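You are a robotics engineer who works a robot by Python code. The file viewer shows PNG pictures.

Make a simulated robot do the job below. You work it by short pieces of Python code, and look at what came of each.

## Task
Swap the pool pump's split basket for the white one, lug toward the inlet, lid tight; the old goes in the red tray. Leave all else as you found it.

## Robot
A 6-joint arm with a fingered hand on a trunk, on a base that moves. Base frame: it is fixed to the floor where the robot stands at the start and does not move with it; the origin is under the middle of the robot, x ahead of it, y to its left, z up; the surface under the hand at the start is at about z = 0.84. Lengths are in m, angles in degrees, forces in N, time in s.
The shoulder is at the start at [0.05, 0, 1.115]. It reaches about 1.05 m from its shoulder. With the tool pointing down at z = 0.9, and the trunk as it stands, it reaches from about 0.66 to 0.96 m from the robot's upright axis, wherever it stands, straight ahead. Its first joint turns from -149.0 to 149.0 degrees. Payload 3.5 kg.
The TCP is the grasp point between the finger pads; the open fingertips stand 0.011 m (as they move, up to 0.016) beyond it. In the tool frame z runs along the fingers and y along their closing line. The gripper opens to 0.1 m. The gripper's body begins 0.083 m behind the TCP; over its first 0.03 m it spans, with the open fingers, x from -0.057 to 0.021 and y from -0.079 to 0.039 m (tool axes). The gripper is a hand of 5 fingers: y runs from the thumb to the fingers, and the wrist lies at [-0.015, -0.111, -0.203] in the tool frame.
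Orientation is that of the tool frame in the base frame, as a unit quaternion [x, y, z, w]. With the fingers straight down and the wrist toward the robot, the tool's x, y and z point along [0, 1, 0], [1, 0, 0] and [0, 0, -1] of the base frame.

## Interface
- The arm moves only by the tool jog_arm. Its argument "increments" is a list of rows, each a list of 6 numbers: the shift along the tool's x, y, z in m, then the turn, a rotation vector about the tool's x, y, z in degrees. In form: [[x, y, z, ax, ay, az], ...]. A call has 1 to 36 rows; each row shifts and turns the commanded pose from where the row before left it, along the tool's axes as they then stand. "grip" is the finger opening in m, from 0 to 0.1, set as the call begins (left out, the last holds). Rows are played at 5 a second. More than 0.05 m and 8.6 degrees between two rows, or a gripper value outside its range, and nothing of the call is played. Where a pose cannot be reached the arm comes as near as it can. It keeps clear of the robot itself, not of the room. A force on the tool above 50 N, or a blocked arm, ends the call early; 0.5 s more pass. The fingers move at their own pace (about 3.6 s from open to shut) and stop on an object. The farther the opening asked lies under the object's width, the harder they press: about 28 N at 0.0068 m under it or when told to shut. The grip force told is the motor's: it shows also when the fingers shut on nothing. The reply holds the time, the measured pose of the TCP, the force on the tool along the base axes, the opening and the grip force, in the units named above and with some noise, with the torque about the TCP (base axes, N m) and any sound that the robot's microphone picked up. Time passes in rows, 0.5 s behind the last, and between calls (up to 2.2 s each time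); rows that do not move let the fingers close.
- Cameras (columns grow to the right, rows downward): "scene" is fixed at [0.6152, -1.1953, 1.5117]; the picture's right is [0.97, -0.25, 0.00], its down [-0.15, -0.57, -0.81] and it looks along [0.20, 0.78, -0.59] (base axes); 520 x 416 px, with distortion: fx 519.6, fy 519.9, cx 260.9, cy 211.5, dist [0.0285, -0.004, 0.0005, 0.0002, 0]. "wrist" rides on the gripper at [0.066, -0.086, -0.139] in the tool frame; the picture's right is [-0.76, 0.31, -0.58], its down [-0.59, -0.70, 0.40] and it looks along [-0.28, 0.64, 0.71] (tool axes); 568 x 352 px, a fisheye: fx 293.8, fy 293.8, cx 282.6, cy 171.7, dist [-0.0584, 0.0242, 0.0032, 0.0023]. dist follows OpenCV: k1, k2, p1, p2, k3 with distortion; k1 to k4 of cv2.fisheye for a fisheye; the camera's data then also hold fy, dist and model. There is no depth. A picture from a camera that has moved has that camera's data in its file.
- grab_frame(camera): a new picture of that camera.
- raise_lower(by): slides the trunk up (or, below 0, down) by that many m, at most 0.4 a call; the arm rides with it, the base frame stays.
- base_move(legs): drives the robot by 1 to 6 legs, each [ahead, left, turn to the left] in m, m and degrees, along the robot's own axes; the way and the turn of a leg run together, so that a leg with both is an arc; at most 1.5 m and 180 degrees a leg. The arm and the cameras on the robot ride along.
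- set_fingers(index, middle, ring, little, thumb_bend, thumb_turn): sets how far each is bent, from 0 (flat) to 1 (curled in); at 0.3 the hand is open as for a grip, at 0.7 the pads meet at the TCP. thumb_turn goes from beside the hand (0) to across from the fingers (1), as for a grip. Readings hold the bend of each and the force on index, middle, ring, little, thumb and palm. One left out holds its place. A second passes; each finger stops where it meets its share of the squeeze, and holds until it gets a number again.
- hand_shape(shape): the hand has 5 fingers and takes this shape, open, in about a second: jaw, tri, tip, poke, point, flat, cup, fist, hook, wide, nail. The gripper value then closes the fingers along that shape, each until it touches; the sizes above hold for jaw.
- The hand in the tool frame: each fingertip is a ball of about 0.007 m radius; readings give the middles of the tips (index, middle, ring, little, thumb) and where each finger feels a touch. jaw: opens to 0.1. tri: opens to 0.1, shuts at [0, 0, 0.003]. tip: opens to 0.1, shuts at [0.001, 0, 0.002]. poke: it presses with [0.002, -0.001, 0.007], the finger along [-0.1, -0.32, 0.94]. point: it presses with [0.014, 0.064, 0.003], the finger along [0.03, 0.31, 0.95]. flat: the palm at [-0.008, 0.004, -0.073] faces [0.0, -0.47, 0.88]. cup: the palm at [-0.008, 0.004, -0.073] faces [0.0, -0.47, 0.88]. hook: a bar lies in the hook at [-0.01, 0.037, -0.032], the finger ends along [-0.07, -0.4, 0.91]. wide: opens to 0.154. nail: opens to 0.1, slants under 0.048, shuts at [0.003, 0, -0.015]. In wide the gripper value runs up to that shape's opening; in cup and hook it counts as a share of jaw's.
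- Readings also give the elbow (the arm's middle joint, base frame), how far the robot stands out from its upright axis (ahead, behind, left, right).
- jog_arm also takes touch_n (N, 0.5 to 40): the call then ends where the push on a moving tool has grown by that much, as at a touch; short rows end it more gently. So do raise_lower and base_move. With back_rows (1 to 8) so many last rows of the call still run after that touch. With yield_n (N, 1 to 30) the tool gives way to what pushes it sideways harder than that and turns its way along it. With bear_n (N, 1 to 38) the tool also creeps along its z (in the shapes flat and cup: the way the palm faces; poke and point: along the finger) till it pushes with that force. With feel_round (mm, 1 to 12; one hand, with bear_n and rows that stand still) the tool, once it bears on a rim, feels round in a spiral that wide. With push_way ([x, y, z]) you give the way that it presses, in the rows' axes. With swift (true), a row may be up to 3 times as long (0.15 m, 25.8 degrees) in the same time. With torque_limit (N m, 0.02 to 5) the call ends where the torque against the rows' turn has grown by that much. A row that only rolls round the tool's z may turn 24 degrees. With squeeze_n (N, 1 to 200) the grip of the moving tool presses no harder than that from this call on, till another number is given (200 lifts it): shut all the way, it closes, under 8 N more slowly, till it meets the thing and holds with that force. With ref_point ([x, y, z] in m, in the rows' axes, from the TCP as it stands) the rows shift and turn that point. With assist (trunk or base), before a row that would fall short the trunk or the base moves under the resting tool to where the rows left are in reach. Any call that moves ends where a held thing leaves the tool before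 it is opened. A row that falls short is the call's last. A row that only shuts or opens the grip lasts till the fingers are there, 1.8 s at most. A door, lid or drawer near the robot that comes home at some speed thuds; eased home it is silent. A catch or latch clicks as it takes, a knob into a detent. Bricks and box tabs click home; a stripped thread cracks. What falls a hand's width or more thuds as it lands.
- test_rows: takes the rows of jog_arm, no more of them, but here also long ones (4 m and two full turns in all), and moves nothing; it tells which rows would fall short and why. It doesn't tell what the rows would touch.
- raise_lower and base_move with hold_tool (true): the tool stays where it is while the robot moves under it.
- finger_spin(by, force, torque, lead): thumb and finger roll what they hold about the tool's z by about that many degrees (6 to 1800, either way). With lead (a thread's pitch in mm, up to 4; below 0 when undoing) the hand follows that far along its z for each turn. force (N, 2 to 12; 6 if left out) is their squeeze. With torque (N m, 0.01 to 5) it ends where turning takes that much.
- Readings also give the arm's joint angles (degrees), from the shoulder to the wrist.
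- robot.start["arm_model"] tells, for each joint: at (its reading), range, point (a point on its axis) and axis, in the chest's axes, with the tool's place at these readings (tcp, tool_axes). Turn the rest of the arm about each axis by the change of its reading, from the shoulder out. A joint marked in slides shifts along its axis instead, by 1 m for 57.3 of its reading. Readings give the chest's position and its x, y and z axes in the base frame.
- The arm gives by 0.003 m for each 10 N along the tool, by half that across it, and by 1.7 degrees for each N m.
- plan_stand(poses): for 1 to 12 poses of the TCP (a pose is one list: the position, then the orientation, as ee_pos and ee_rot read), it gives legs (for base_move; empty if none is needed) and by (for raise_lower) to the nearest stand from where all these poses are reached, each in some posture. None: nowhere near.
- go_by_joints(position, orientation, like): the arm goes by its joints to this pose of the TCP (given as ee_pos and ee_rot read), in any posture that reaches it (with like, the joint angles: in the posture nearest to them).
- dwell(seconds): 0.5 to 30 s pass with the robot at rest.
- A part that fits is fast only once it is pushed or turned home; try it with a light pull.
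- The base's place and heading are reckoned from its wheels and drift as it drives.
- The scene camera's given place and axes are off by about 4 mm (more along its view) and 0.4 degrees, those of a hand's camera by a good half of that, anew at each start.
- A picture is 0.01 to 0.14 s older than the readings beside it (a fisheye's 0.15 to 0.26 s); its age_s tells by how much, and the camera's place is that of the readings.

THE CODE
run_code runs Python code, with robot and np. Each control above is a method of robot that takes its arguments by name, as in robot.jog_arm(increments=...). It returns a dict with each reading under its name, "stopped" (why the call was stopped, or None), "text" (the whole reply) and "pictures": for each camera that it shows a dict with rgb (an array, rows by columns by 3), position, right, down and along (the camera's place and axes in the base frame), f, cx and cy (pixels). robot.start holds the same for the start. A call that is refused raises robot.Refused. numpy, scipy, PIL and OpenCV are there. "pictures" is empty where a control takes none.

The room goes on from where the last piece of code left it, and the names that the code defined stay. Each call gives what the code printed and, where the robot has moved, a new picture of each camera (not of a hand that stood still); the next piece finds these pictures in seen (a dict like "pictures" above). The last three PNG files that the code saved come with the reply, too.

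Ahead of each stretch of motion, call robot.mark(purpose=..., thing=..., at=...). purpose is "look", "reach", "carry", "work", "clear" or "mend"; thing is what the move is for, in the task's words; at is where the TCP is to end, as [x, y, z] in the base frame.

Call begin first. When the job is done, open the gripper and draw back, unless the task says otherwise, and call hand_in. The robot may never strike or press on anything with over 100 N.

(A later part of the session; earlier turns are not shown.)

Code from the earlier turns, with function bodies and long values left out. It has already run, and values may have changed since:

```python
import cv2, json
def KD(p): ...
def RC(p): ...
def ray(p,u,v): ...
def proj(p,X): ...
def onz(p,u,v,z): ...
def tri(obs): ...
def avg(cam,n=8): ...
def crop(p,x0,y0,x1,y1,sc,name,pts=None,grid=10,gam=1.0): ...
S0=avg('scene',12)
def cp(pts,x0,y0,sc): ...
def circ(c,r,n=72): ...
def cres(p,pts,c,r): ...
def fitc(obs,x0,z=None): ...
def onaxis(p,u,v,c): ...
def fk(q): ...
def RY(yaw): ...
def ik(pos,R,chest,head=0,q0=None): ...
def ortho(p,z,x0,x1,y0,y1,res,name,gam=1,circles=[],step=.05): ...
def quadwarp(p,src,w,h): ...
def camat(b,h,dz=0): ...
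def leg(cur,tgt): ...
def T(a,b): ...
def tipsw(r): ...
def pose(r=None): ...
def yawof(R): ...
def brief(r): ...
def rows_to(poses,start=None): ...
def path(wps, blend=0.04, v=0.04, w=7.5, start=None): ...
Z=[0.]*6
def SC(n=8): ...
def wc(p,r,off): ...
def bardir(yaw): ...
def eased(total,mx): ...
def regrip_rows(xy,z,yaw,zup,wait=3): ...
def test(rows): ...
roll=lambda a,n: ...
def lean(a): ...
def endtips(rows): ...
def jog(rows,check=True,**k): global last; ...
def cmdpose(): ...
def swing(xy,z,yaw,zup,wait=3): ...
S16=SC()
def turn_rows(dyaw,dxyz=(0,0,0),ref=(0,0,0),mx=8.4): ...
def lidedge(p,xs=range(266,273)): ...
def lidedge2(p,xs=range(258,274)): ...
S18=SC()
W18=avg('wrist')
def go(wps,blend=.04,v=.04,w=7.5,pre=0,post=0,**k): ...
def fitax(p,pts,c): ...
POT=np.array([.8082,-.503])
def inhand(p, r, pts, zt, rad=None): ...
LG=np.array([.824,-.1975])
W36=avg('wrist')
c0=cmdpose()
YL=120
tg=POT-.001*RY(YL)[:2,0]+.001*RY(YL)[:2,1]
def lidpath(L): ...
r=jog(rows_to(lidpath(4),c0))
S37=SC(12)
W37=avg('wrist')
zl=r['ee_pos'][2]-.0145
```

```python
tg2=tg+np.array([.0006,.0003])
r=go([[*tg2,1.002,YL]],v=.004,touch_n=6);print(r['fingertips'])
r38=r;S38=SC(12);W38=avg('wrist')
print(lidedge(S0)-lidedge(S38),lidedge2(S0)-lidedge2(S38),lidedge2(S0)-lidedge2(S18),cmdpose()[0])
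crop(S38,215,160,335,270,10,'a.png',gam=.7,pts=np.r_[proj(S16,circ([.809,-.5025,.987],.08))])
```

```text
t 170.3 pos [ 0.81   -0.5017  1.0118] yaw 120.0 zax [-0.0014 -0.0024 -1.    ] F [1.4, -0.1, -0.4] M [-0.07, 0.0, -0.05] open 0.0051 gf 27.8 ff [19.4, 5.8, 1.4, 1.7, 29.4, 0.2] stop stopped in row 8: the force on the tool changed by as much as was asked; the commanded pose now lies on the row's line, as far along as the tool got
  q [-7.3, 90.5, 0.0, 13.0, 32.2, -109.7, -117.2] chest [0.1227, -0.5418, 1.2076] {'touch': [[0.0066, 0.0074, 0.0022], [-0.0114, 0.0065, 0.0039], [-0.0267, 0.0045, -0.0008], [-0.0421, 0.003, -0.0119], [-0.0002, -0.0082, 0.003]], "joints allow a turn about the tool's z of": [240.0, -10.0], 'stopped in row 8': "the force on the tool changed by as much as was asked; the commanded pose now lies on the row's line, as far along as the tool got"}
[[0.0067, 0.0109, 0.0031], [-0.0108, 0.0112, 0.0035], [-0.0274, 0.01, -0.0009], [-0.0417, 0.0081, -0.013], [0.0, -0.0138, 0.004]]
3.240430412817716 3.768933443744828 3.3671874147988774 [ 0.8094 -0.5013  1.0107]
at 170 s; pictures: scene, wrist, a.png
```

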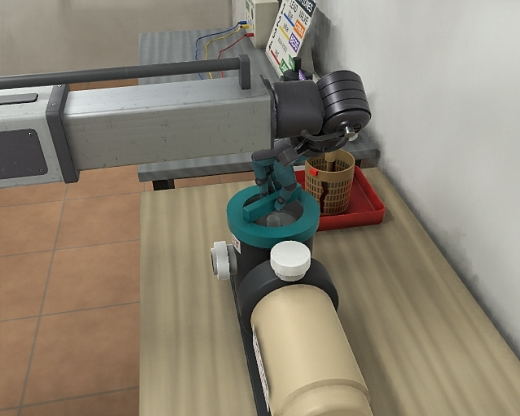

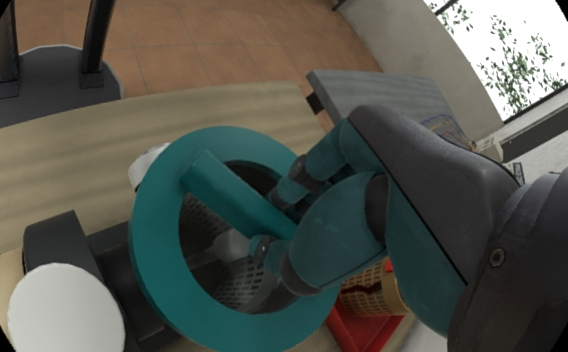

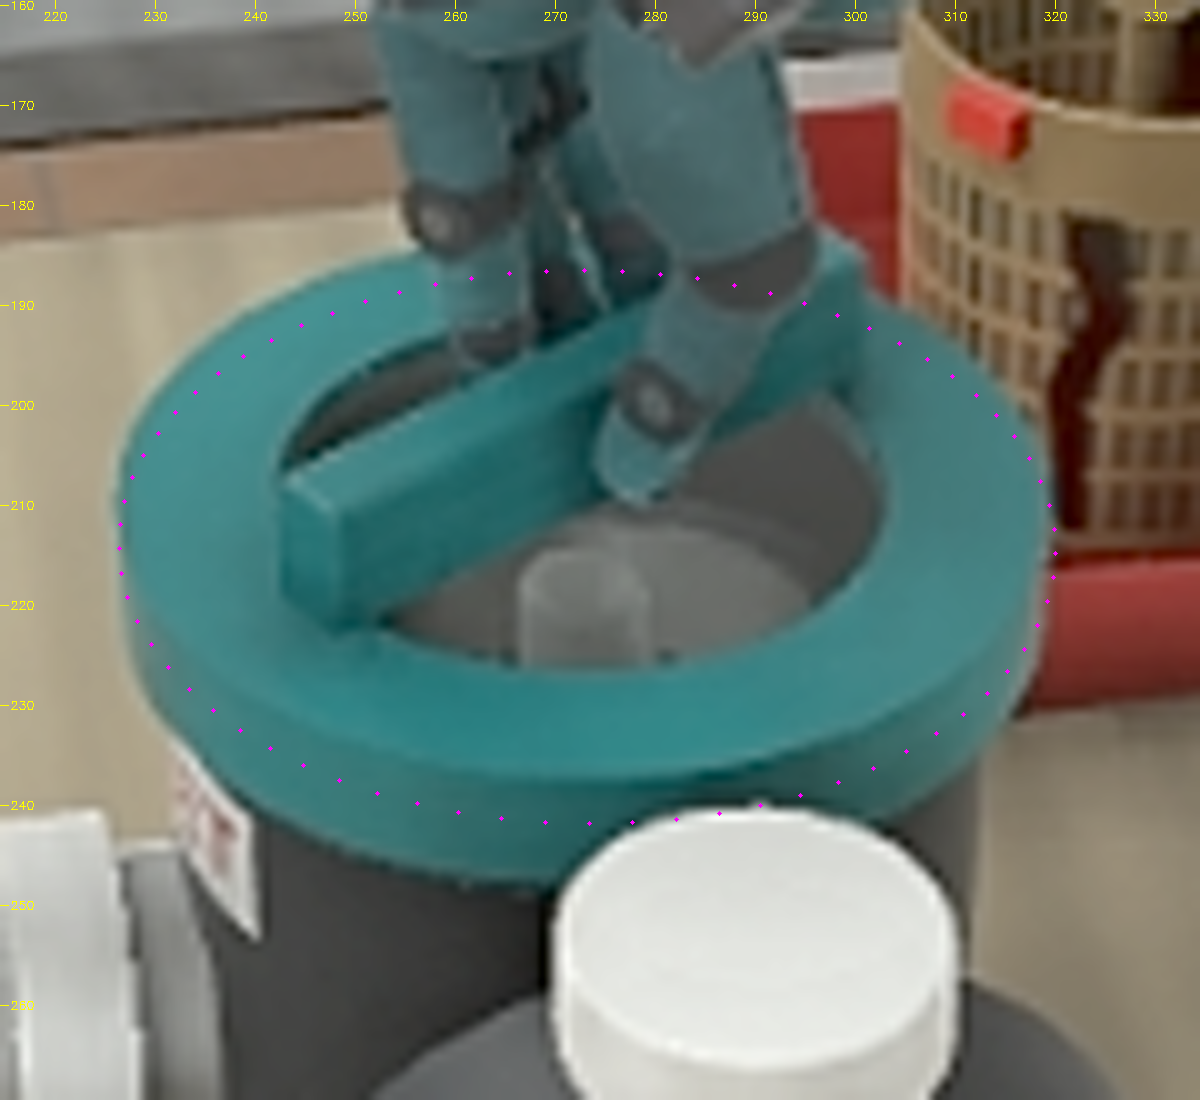

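```python
robot.mark(purpose='work',thing='pool pump lid',at=[*map(float,POT),1.008])
rows=turn_rows(-233,(0,0,-.0026),ref=(.002,-.0007,0))
rows[0][2]+=.0008;rows[1][2]+=.0004
print(len(rows))
r=jog(rows+[Z,Z],torque_limit=.7);print(r['fingertips'])
r39=r;S39=SC(12);W39=avg('wrist')
print(lidedge2(S0)-lidedge2(S39),cmdpose()[0])
crop(S39,215,160,335,270,10,'a.png',gam=.7,pts=np.r_[proj(S16,circ([.809,-.5025,.987],.08))])
ortho(S39,1.018,.70,.92,-.62,-.38,.0003,'b.png',circles=[(*POT,.06)]);
```

```text
30
t 177.0 pos [ 0.8066 -0.5027  1.0094] yaw -112.6 zax [ 0.0078 -0.0016 -1.    ] F [4.7, -1.6, 2.6] M [0.01, 0.0, 0.1] open 0.0083 gf 27.7 ff [15.4, 7.9, 1.5, 1.4, 27.0, 0.0] stop None
  q [-23.7, 90.3, 0.0, 11.5, -31.4, -110.6, 120.1] chest [0.1227, -0.5416, 1.2077] {'mean force': [4.3, -1.75, 3.05], 'touch': [[0.0057, 0.0076, 0.0033], [-0.0098, 0.0067, 0.0038], [-0.0271, 0.0046, 0.0001], [-0.0411, 0.004, -0.0106], [0.0015, -0.0088, 0.0038]], "joints allow a turn about the tool's z of": [10.0, -240.0]}
[[0.0044, 0.0123, 0.0031], [-0.0094, 0.0103, 0.0044], [-0.027, 0.0111, -0.0001], [-0.042, 0.009, -0.0115], [0.0009, -0.0134, 0.0031]]
2.816027575919918 [ 0.8059 -0.5033  1.0072]
at 177 s; pictures: scene, wrist, a.png, b.png
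```

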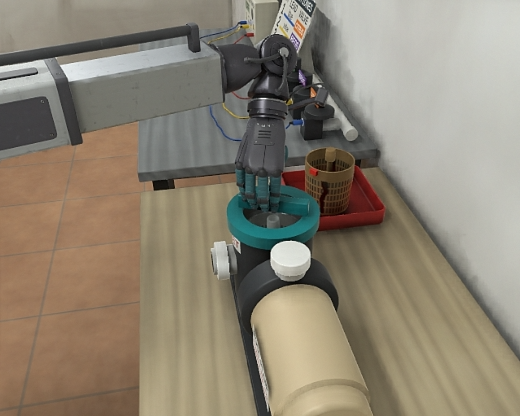

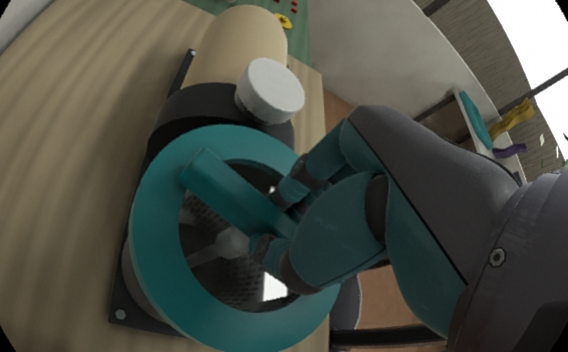

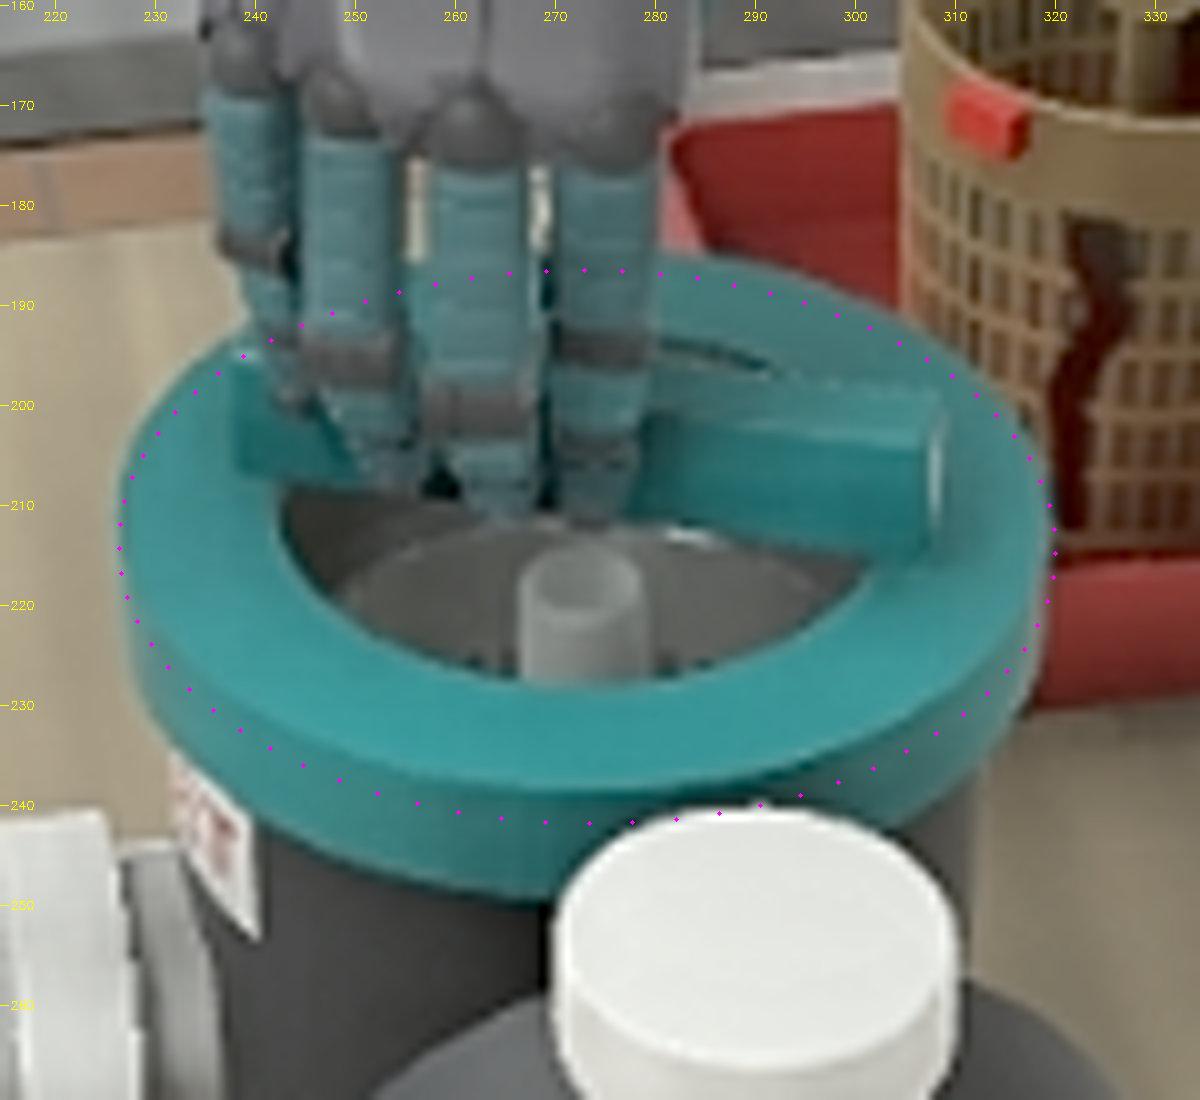

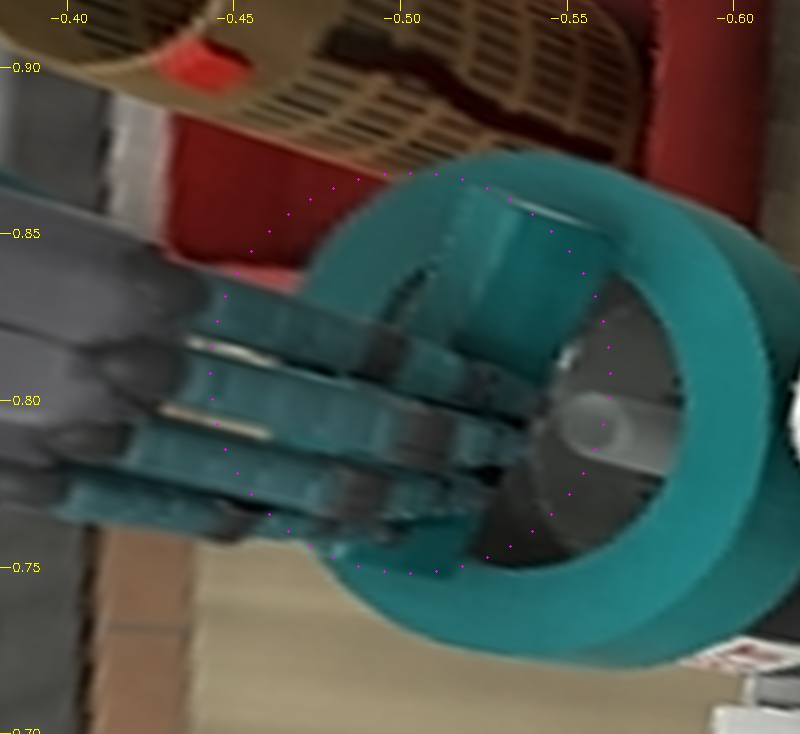

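```python
POT=np.array([.8083,-.503])
robot.mark(purpose='reach',thing='pool pump lid',at=[*map(float,POT),1.0075])
r=jog(swing(POT,1.0075,63.5,1.040),grip=.034)
assert r['stopped'] is None and np.linalg.norm(r['ft_force'])<4
r=jog([Z]*2,grip=0.0)
assert r['grasp_force']>20
robot.mark(purpose='work',thing='pool pump lid',at=[*map(float,POT),1.0055])
r=jog(turn_rows(-177,(0,0,-.0022)),torque_limit=.7);print(r['fingertips'])
r40=r;S40=SC(12);W40=avg('wrist')
print(lidedge2(S0)-lidedge2(S40),cmdpose()[0])
crop(S40,215,160,335,270,10,'a.png',gam=.7,pts=np.r_[proj(S16,circ([.809,-.5025,.987],.08))])
ortho(W40,1.016,.70,.92,-.62,-.38,.0003,'b.png',circles=[(*POT,.06)],gam=.7);
```

```text
t 185.2 pos [ 0.8079 -0.5044  1.0089] yaw 63.7 zax [ 0.0034 -0.0029 -1.    ] F [0.0, 0.1, 0.5] M [-0.02, 0.0, 0.03] open 0.0343 gf 0.2 ff [0.0, 0.1, 0.1, 0.0, 0.0, 0.1] stop None
  q [-4.9, 90.2, 0.0, 7.0, 35.2, -77.8, -73.1] chest [0.1223, -0.5418, 1.2076] {"joints allow a turn about the tool's z of": [180.0, -70.0]}
t 187.3 pos [ 0.8093 -0.5034  1.0083] yaw 63.8 zax [ 0.0039 -0.0009 -1.    ] F [1.7, 0.1, -0.1] M [0.03, 0.03, -0.04] open 0.0074 gf 28.4 ff [16.2, 7.9, 2.3, 0.0, 25.7, 0.1] stop None
  q [-4.9, 90.2, 0.0, 7.0, 35.2, -77.8, -73.1] chest [0.1225, -0.5419, 1.2077] {'mean force': [0.31, 0.52, 0.16], 'touch': [[0.0065, 0.0089, 0.0026], [-0.0113, 0.0072, 0.0037], [-0.0273, 0.0048, 0.0004], None, [0.0007, -0.0078, 0.0017]], "joints allow a turn about the tool's z of": [180.0, -70.0]}
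t 192.4 pos [ 0.8084 -0.5051  1.0061] yaw -113.4 zax [ 0.0051 -0.0051 -1.    ] F [1.3, -3.1, 2.7] M [0.04, 0.06, 0.09] open 0.0087 gf 27.9 ff [16.1, 8.6, 4.8, 1.2, 28.8, 0.0] stop None
  q [-23.6, 90.0, 0.0, 11.7, -31.4, -111.0, 120.8] chest [0.1225, -0.5419, 1.2077] {'touch': [[0.0098, 0.0076, 0.0034], [-0.012, 0.0063, 0.0035], [-0.0273, 0.0068, 0.0], [-0.0409, 0.0077, -0.011], [0.0007, -0.0085, 0.003]], "joints allow a turn about the tool's z of": [10.0, -240.0]}
[[0.0102, 0.0128, 0.003], [-0.0119, 0.0116, 0.0034], [-0.0276, 0.0118, -0.0005], [-0.0407, 0.0122, -0.0111], [0.0014, -0.0132, 0.0025]]
1.5724227767467767 [ 0.8082 -0.5026  1.0057]
at 192 s; pictures: scene, wrist, a.png, b.png
```

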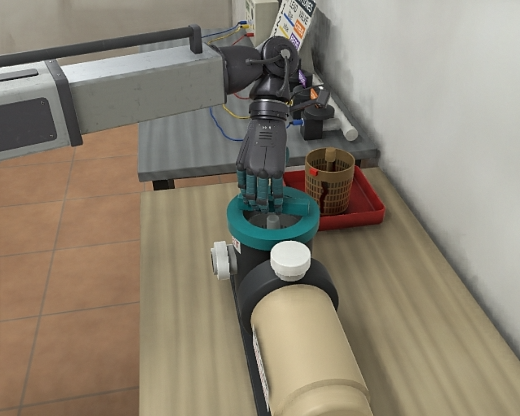

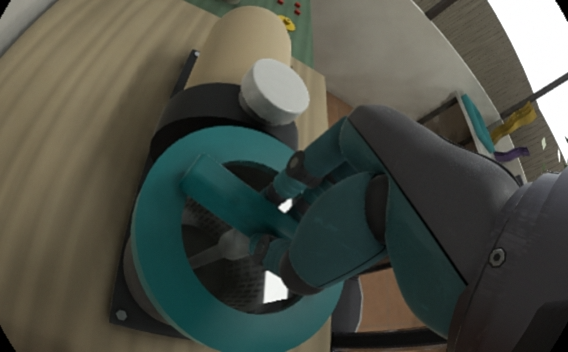

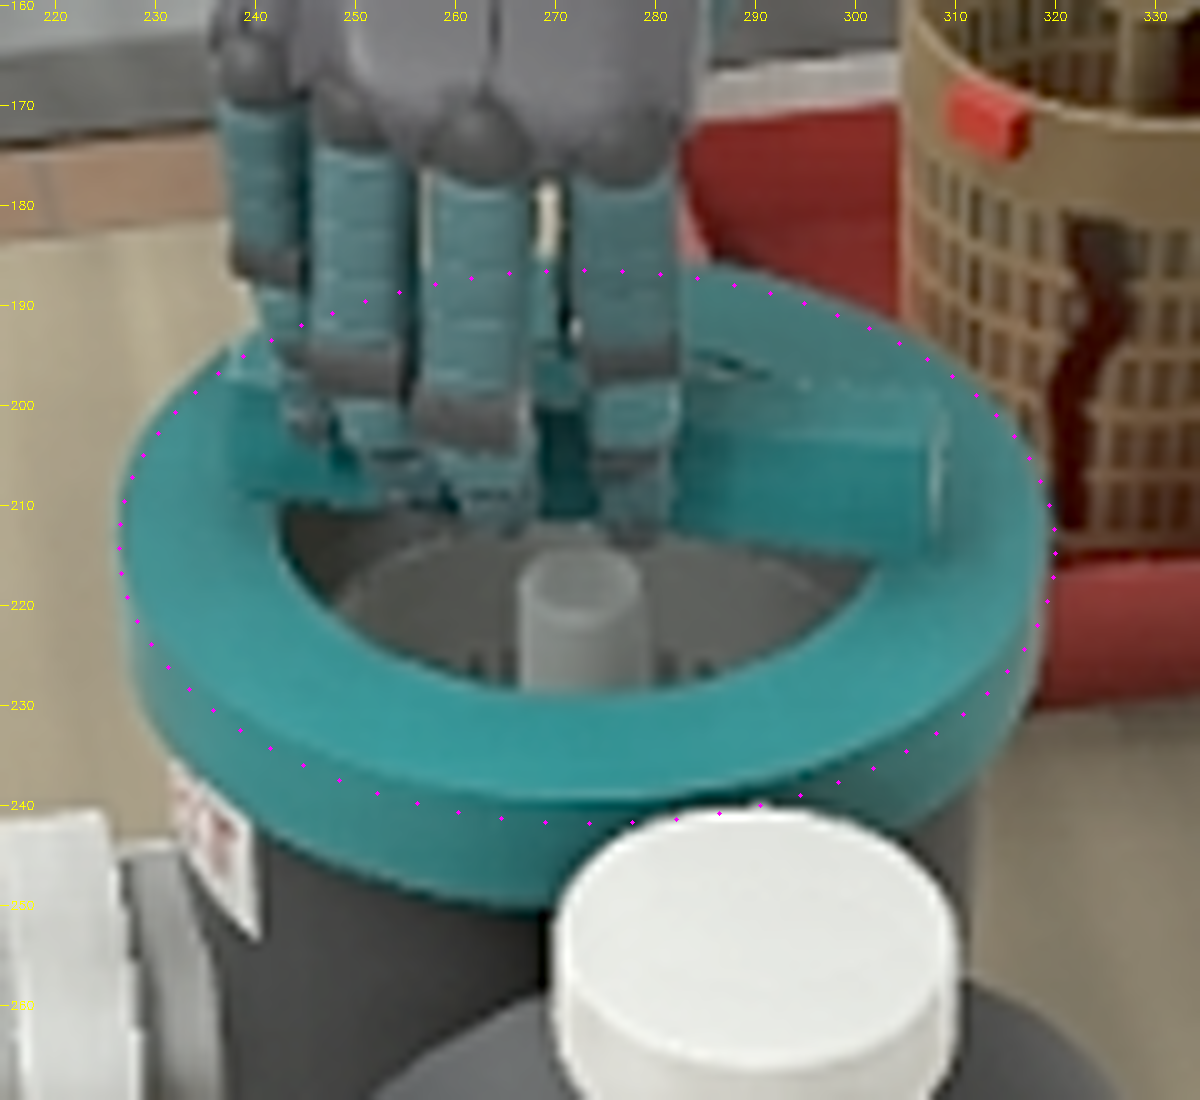

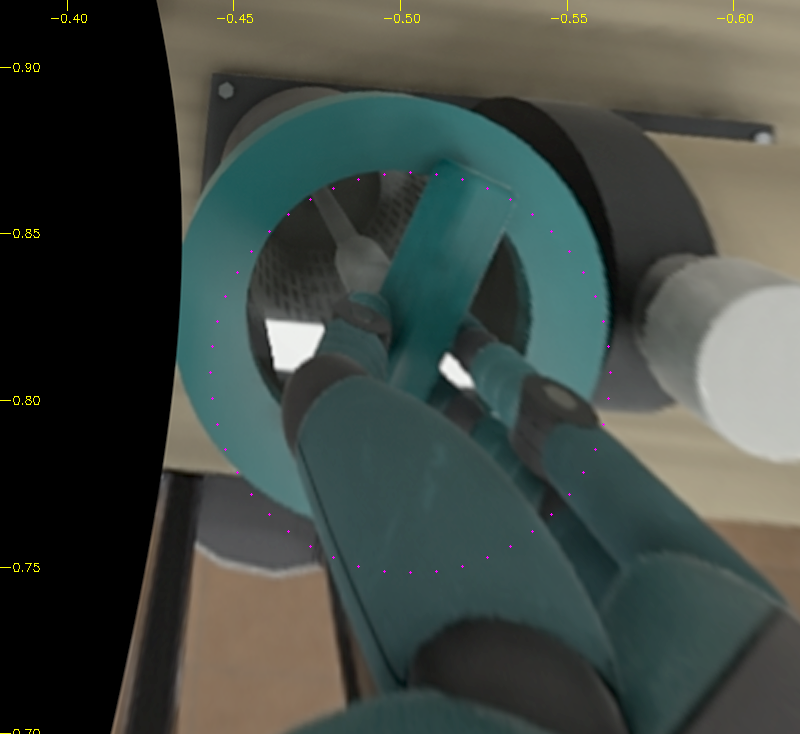

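```python
robot.mark(purpose='reach',thing='pool pump lid',at=[*map(float,POT),1.0052])
r=jog(swing(POT,1.0052,65.5,1.038),grip=.034)
assert r['stopped'] is None and np.linalg.norm(r['ft_force'])<4
r=jog([Z]*2,grip=0.0)
assert r['grasp_force']>20
robot.mark(purpose='work',thing='pool pump lid',at=[*map(float,POT),1.003])
r=jog(turn_rows(-179,(0,0,-.0021)),torque_limit=.7);print(r['fingertips'])
r41=r;S41=SC(12);W41=avg('wrist')
print(lidedge2(S0)-lidedge2(S41),cmdpose()[0])
crop(S41,215,160,335,270,10,'a.png',gam=.7,pts=np.r_[proj(S16,circ([.809,-.5025,.987],.08))])
ortho(W41,1.014,.70,.92,-.62,-.38,.0003,'b.png',circles=[(*POT,.06)],gam=.7);
```

```text
t 199.8 pos [ 0.8072 -0.5026  1.0041] yaw 65.5 zax [ 0.0004  0.002  -1.    ] F [-0.2, 0.1, -0.2] M [0.0, 0.04, 0.01] open 0.0361 gf 0.1 ff [0.0, 0.0, 0.0, 0.1, 0.0, 0.1] stop None
  q [-4.9, 89.9, 0.0, 7.2, 35.6, -78.6, -74.6] chest [0.1223, -0.5418, 1.2076] {"joints allow a turn about the tool's z of": [180.0, -60.0]}
t 202.1 pos [ 0.811  -0.5034  1.0041] yaw 65.5 zax [ 0.002  -0.0004 -1.    ] F [5.1, 0.9, 0.5] M [-0.08, -0.02, -0.1] open 0.0016 gf 28.4 ff [21.1, 6.3, 3.4, 1.3, 29.7, 0.0] stop None
  q [-4.9, 89.9, 0.0, 7.3, 35.6, -78.6, -74.7] chest [0.123, -0.542, 1.2076] {'mean force': [0.31, 0.19, 0.07], 'touch': [[0.0141, 0.007, 0.002], [-0.009, 0.0055, 0.0043], [-0.0268, 0.0055, -0.0004], [-0.0431, 0.0054, -0.0123], [0.0015, -0.009, 0.0031]], "joints allow a turn about the tool's z of": [180.0, -60.0]}
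t 207.4 pos [ 0.8088 -0.5047  1.0024] yaw -113.7 zax [ 0.0015 -0.0024 -1.    ] F [-0.4, -3.2, 0.2] M [-0.05, 0.01, 0.08] open 0.0094 gf 28.1 ff [15.0, 8.2, 2.9, 0.0, 23.4, 0.0] stop None
  q [-23.7, 89.8, 0.0, 11.7, -31.2, -110.8, 121.0] chest [0.1226, -0.5418, 1.2076] {'touch': [[0.0057, 0.0097, 0.0038], [-0.0092, 0.0073, 0.0027], [-0.0275, 0.0045, 0.0003], None, [0.0021, -0.007, 0.0025]], "joints allow a turn about the tool's z of": [10.0, -240.0]}
[[0.0052, 0.0133, 0.003], [-0.01, 0.0126, 0.0043], [-0.0269, 0.0101, -0.0002], [-0.0416, 0.0122, -0.0124], [0.0033, -0.0117, 0.001]]
0.4684938433335901 [ 0.8082 -0.5023  1.0027]
at 207 s; pictures: scene, wrist, a.png, b.png
```

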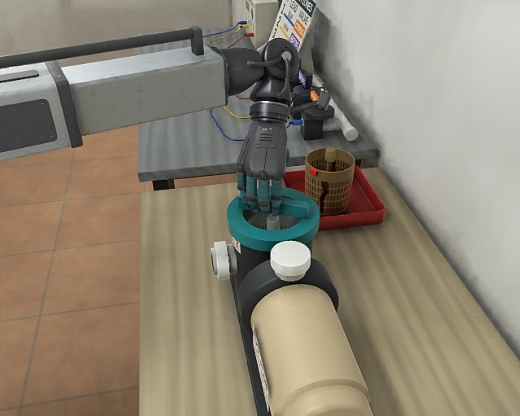

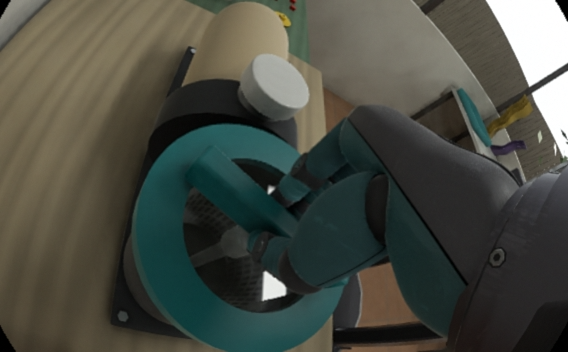

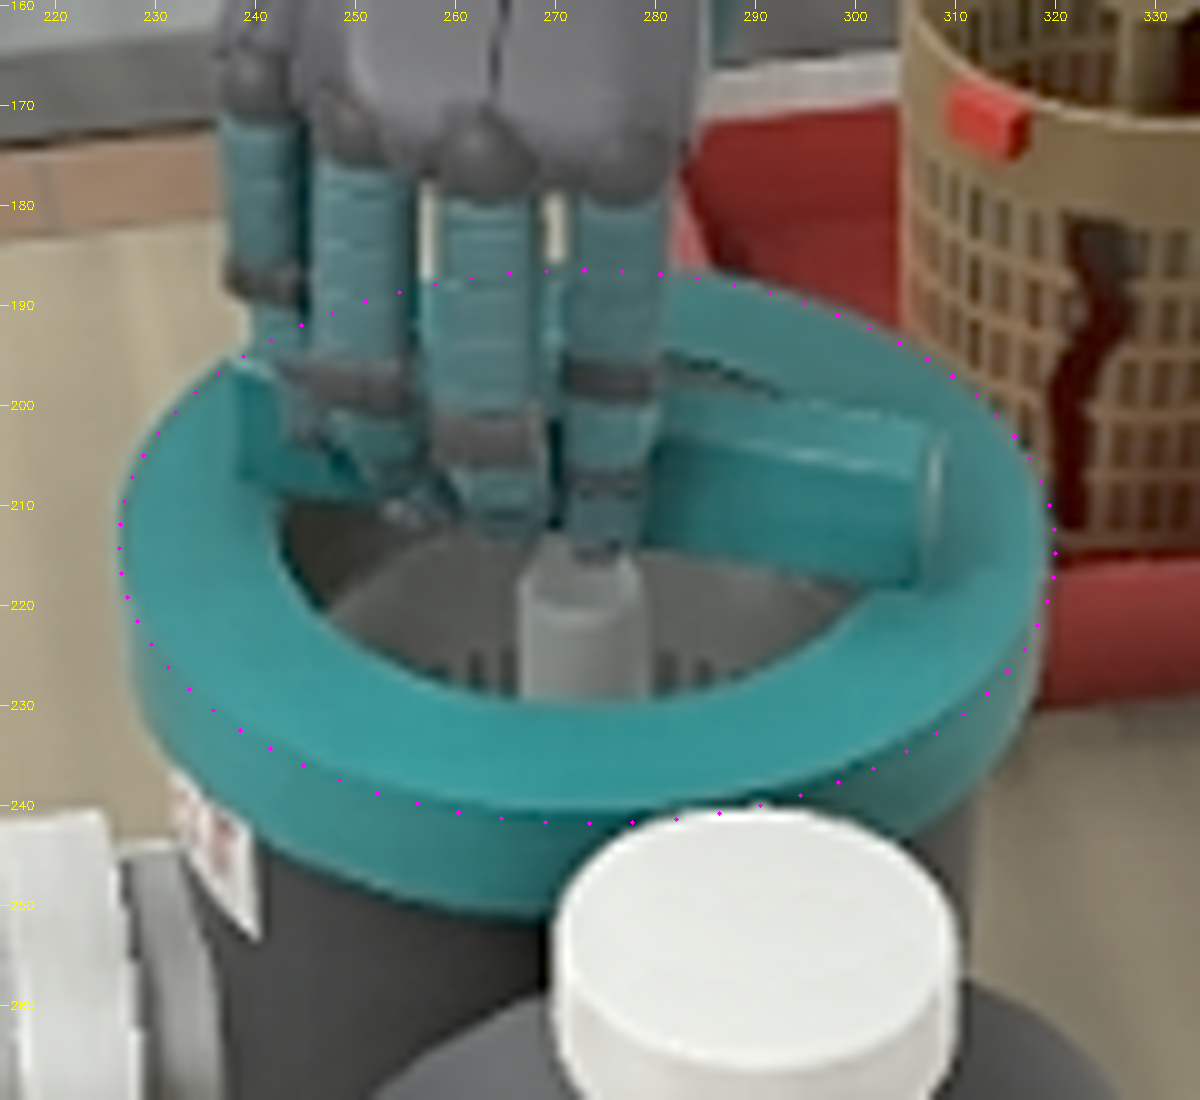

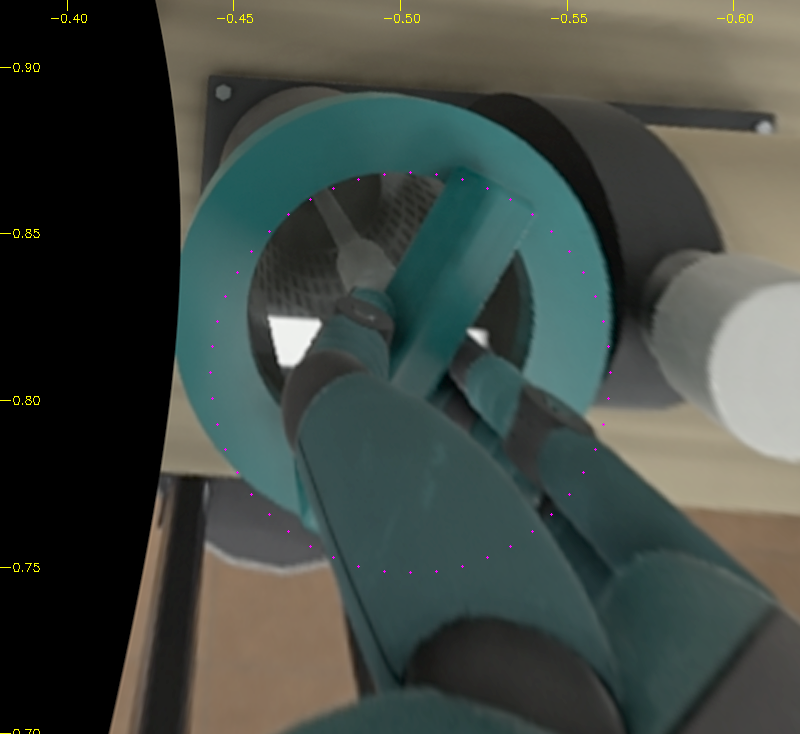

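```python
tg=POT+.042*bardir(59)+.0005*RY(59)[:2,1]
robot.mark(purpose='reach',thing='pool pump lid',at=[*map(float,tg),1.003])
r=jog(swing(tg,1.0032,59,1.036),grip=.034)
assert r['stopped'] is None and np.linalg.norm(r['ft_force'])<4
r=jog([Z]*2,grip=0.0)
assert r['grasp_force']>20
def lidtorque(r):
    F=np.array(r.get('mean force',r['ft_force']));d=np.array(r['ee_pos'][:2])-POT;return r['moment'][2]+d[0]*F[1]-d[1]*F[0]
REF=[-.042,-.0005,0]
robot.mark(purpose='work',thing='pool pump lid',at=[*map(float,POT+.042*bardir(-80)),1.002])
print(test(turn_rows(-165,(0,0,-.0015),ref=REF)))
r=jog([[0,0,float(.0012*a/112),0,0,float(a)] for a in eased(112,8.4)]+[Z,Z],ref_point=REF,torque_limit=.8);print(r['fingertips'],'T',lidtorque(r))
r42=r;S42=SC(12);W42=avg('wrist')
print(lidedge2(S0)-lidedge2(S42))
crop(S42,215,160,335,270,10,'a.png',gam=.7,pts=np.r_[proj(S16,circ([.809,-.5025,.987],.08))])
ortho(S42,1.012,.70,.92,-.62,-.38,.0003,'b.png',circles=[(*POT,.06)],gam=.7);
```

```text
t 214.9 pos [ 0.7737 -0.4819  1.0026] yaw 58.8 zax [ 0.0058 -0.0016 -1.    ] F [0.2, -0.4, 0.0] M [-0.02, 0.0, -0.01] open 0.0358 gf 0.0 ff [0.0, 0.0, 0.0, 0.1, 0.0, 0.1] stop None
  q [-7.0, 89.7, 0.0, 4.4, 33.8, -73.3, -67.6] chest [0.1222, -0.5417, 1.2076] {"joints allow a turn about the tool's z of": [180.0, -70.0]}
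t 217.8 pos [ 0.7741 -0.4804  1.002 ] yaw 59.1 zax [ 0.0058 -0.0016 -1.    ] F [0.1, 1.8, 0.3] M [-0.02, 0.01, 0.2] open 0.011 gf 28.0 ff [14.5, 7.2, 2.9, 2.4, 24.4, 0.0] stop None
  q [-7.1, 89.7, 0.0, 4.4, 33.9, -73.5, -67.8] chest [0.1224, -0.5414, 1.2077] {'mean force': [0.6, 0.96, 0.09], 'touch': [[0.0046, 0.0073, 0.0029], [-0.0108, 0.0072, 0.0027], [-0.0272, 0.0067, 0.0005], [-0.0433, 0.0058, -0.0104], [-0.0001, -0.0089, 0.0023]], "joints allow a turn about the tool's z of": [180.0, -70.0]}
every row is in reach
t 221.9 pos [ 0.8413 -0.477   1.0025] yaw -52.3 zax [-0.0006  0.0019 -1.    ] F [0.1, 5.0, 0.6] M [0.12, 0.05, 0.36] open 0.0106 gf 27.9 ff [7.4, 7.3, 3.3, 5.6, 27.2, 0.0] stop None
  q [-24.9, 89.7, 0.0, 7.4, -34.5, -76.0, 71.2] chest [0.1229, -0.5402, 1.209] {'mean force': [0.12, 4.32, 0.58], 'touch': [[0.0067, 0.0047, 0.0028], [-0.0117, 0.0061, 0.0032], [-0.0289, 0.0078, 0.0007], [-0.0427, 0.0088, -0.0109], [-0.001, -0.0113, 0.0026]], "joints allow a turn about the tool's z of": [70.0, -190.0]}
[[0.0072, 0.0091, 0.003], [-0.0099, 0.0108, 0.0027], [-0.0284, 0.0133, -0.0002], [-0.0431, 0.0129, -0.0109], [-0.0009, -0.015, 0.0024]] T 0.4994400000000001
-1.2739889432192228
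at 222 s; pictures: scene, wrist, a.png, b.png
```

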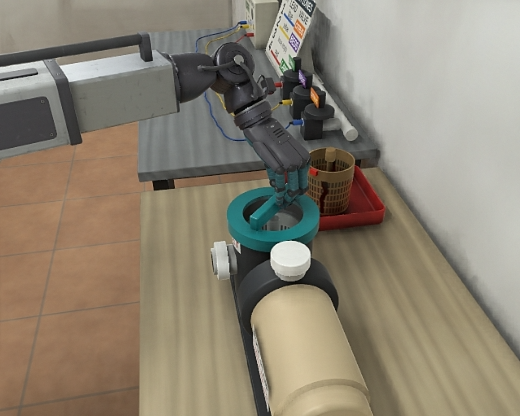

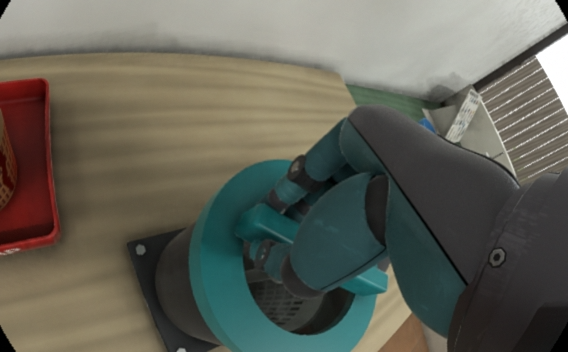

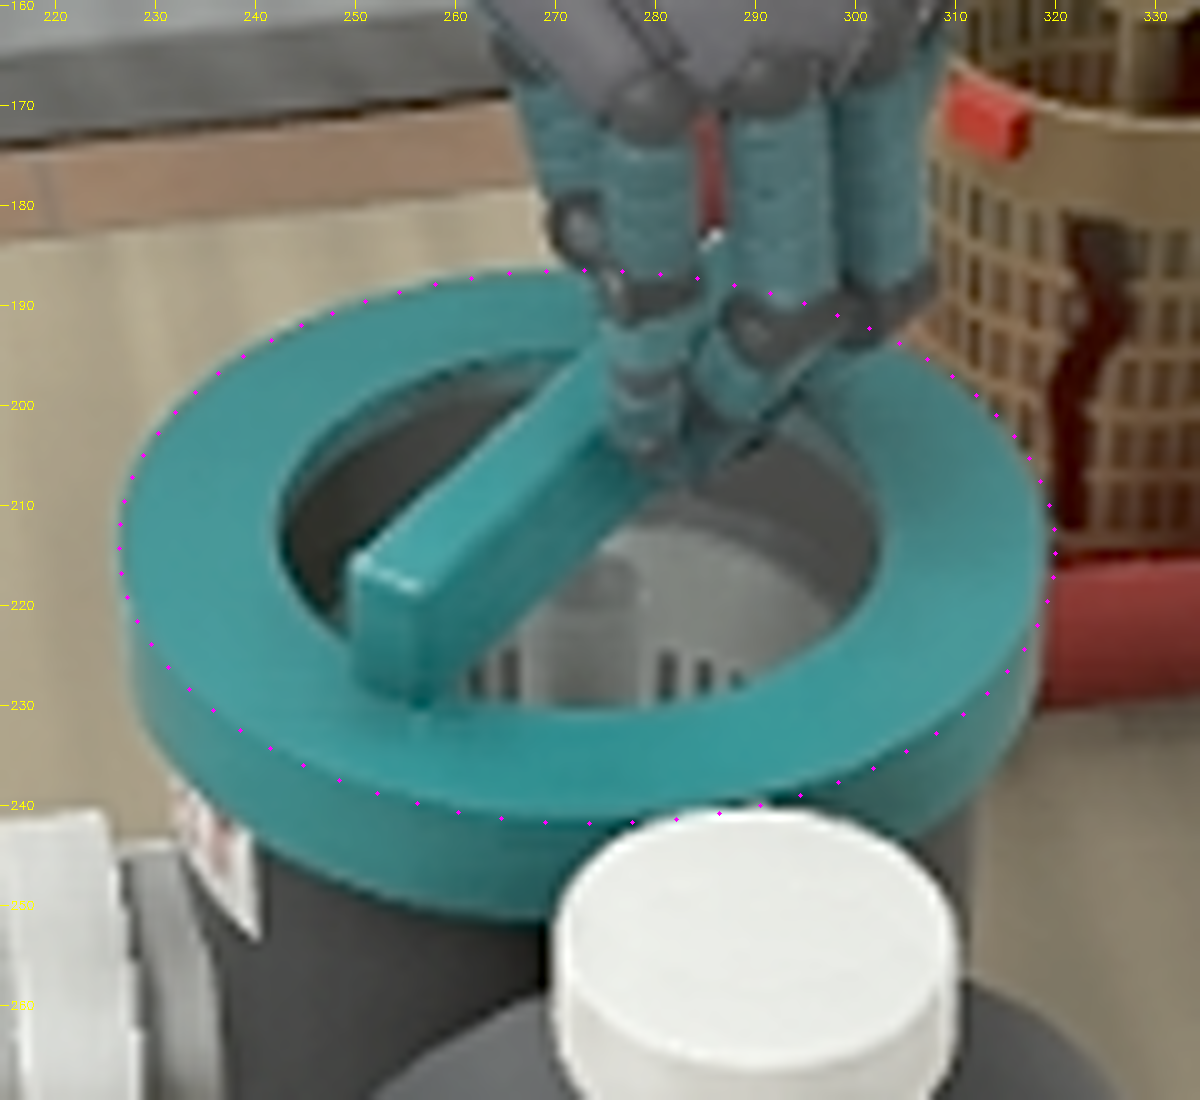

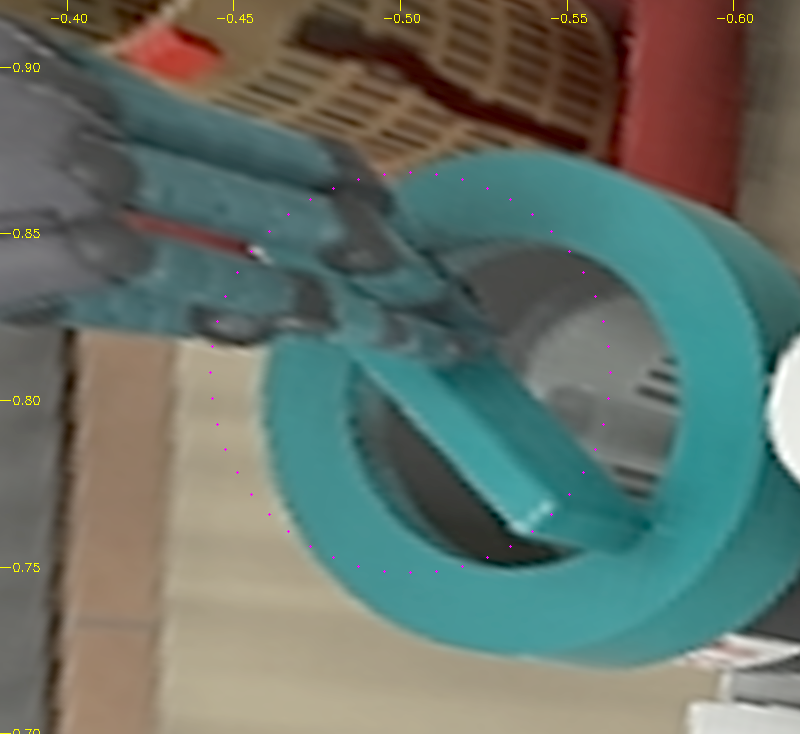

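```python
def barang(p,z=1.012):
    a=ortho(p,z,.70,.92,-.62,-.38,.0003,None).astype(float);g=a[...,1]-a[...,0];g=cv2.GaussianBlur(g,(0,0),2);pts=[]
    for row in range(400,490,5):
        xs=np.arange(375,520);d=np.diff(g[row,375:521]);pts.append((row,xs[np.argmax(d)]))
    pts=np.array(pts);k=np.polyfit(pts[:,0],pts[:,1],1)[0];return -(90-np.degrees(np.arctan(k)))
print(barang(S42))
r=jog([[0,0,0,0,0,a] for a in(2,3,3,3,2)]+[Z,Z],ref_point=REF,torque_limit=.8);print(r['fingertips'],'T',lidtorque(r))
r43=r;S43=SC(12);print(barang(S43))
ortho(S43,1.012,.70,.92,-.62,-.38,.0003,'b.png',circles=[(*POT,.06)],gam=.7);
```

```text
-48.716266323809805
t 223.8 pos [ 0.8475 -0.4841  1.0022] yaw -64.9 zax [-0.0056  0.0069 -1.    ] F [-1.7, 8.2, -0.3] M [0.18, 0.05, 0.54] open 0.0064 gf 28.0 ff [6.6, 5.0, 3.0, 7.2, 30.5, 0.0] stop None
  q [-25.0, 89.8, 0.0, 8.9, -35.9, -83.6, 81.6] chest [0.1229, -0.5399, 1.209] {'mean force': [-2.25, 8.67, -0.22], 'touch': [[0.0073, 0.0032, 0.0016], [-0.0121, 0.0056, 0.0033], [-0.0277, 0.0081, -0.0001], [-0.0424, 0.0101, -0.0116], [-0.002, -0.0116, 0.0025]], "joints allow a turn about the tool's z of": [50.0, -200.0]}
[[0.0071, 0.0078, 0.0017], [-0.0106, 0.0101, 0.0033], [-0.0284, 0.0133, -0.0002], [-0.0417, 0.014, -0.011], [-0.0013, -0.0175, 0.0036]] T 0.9223890000000002
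-57.58929877387098
at 224 s; pictures: scene, wrist, b.png
```

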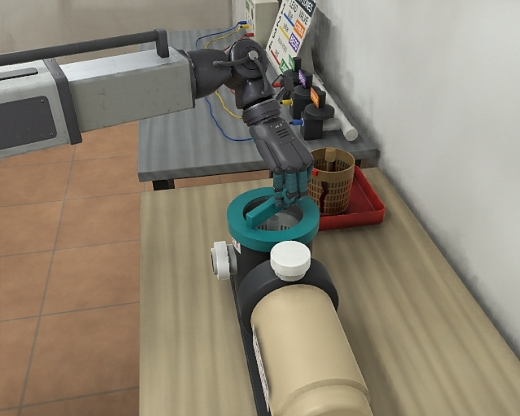

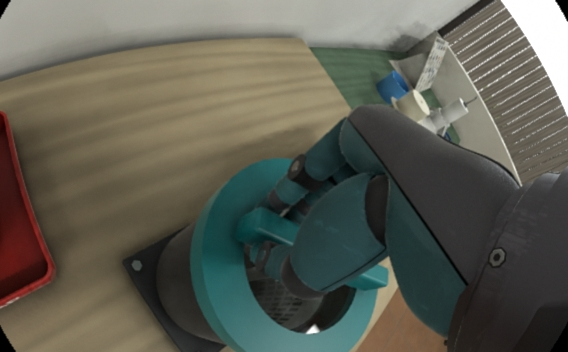

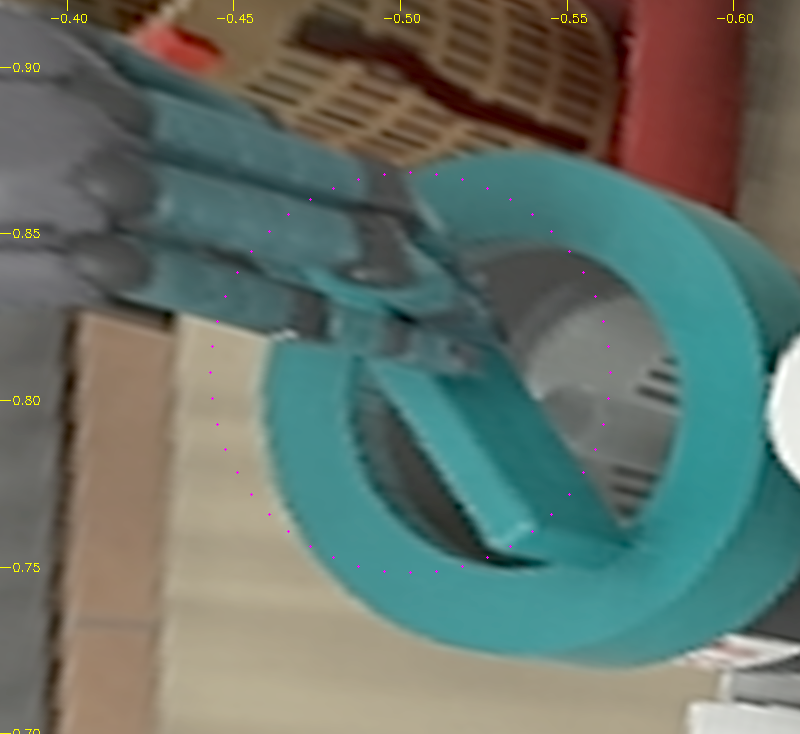

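```python
r=jog([[0,0,0,0,0,a] for a in(2,2.5,2.5,2,1.5)]+[Z,Z],ref_point=REF,torque_limit=.6);print(r['fingertips'],'T',lidtorque(r))
r44=r;S44=SC(12);print(barang(S44))
ortho(S44,1.012,.70,.92,-.62,-.38,.0003,'b.png',circles=[(*POT,.06)],gam=.7);
print(barang(S38,1.02))
```

```text
t 225.7 pos [ 0.8495 -0.4908  1.0025] yaw -75.4 zax [-0.0033  0.0097 -0.9999] F [1.3, 9.8, 0.5] M [0.21, 0.05, 0.63] open 0.0057 gf 27.9 ff [8.5, 4.2, 3.9, 7.3, 32.5, 0.0] stop None
  q [-24.7, 89.8, 0.0, 10.0, -36.3, -89.7, 89.9] chest [0.1231, -0.5397, 1.209] {'mean force': [0.22, 10.51, 0.23], 'touch': [[0.0056, 0.0017, 0.0026], [-0.0115, 0.005, 0.0029], [-0.0278, 0.0068, 0.0015], [-0.0428, 0.0117, -0.0107], [-0.0005, -0.0131, 0.0036]], "joints allow a turn about the tool's z of": [40.0, -210.0]}
[[0.0061, 0.0054, 0.002], [-0.0106, 0.0101, 0.0033], [-0.0272, 0.0133, 0.0006], [-0.0417, 0.014, -0.011], [-0.0009, -0.019, 0.0031]] T 1.0603280000000002
-65.21661079465184
-62.79992308287083
at 226 s; pictures: scene, wrist, b.png
```

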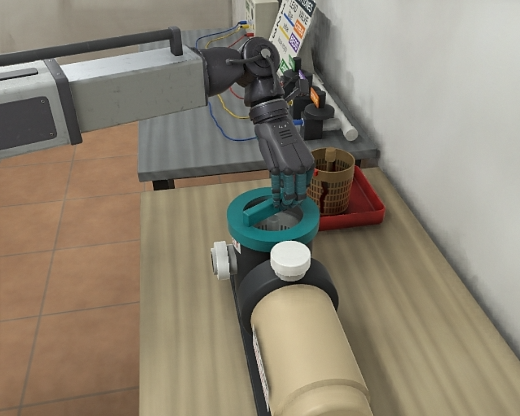

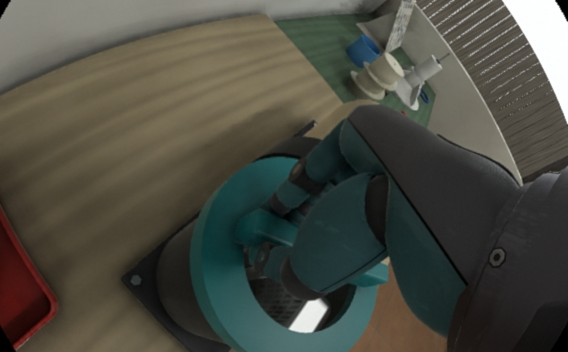

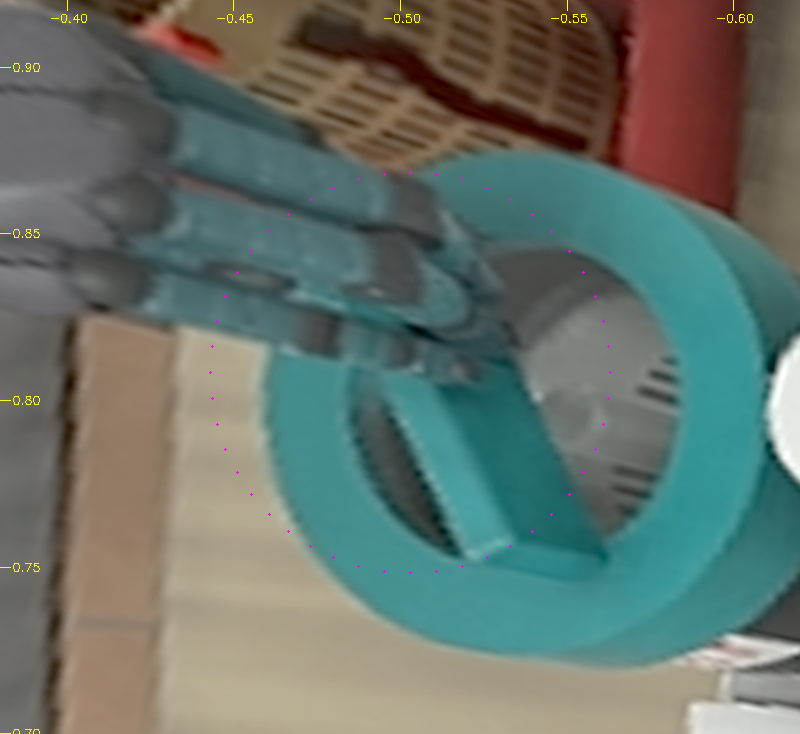

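```python
r=jog([[0,0,0,0,0,a] for a in(1.5,2,2,2,1.5)]+[Z,Z],ref_point=REF,torque_limit=.45);print(r['fingertips'],'T',lidtorque(r))
r45=r;S45=SC(12);print(barang(S45));print([l for l in r['text'].split('\n') if 'sound' in l or 'heard' in l])
ortho(S45,1.012,.70,.92,-.62,-.38,.0003,'b.png',circles=[(*POT,.06)],gam=.7);
```

```text
t 228.0 pos [ 0.8504 -0.4958  1.0026] yaw -84.6 zax [-0.0022  0.0039 -1.    ] F [1.9, 13.4, 0.8] M [0.32, 0.03, 0.38] open 0.0062 gf 28.0 ff [10.1, 2.7, 3.1, 7.1, 35.4, 0.0] stop None
  q [-24.4, 89.8, 0.0, 11.1, -36.2, -95.1, 96.9] chest [0.1239, -0.5396, 1.2081] {'mean force': [0.26, 16.85, 0.31], 'touch': [[0.0009, -0.0036, -0.0001], [-0.013, 0.0029, 0.0018], [-0.0289, 0.0073, 0.0015], [-0.0429, 0.0126, -0.0117], [-0.0044, -0.0172, 0.0032]], "joints allow a turn about the tool's z of": [30.0, -220.0]}
[[0.0032, 0.0003, -0.0002], [-0.0107, 0.0082, 0.0017], [-0.0272, 0.0133, 0.0006], [-0.0404, 0.0171, -0.0109], [-0.0054, -0.0222, 0.0028]] T 1.0875130000000004
-64.85699431255833
[]
at 228 s; pictures: scene, wrist, b.png
```

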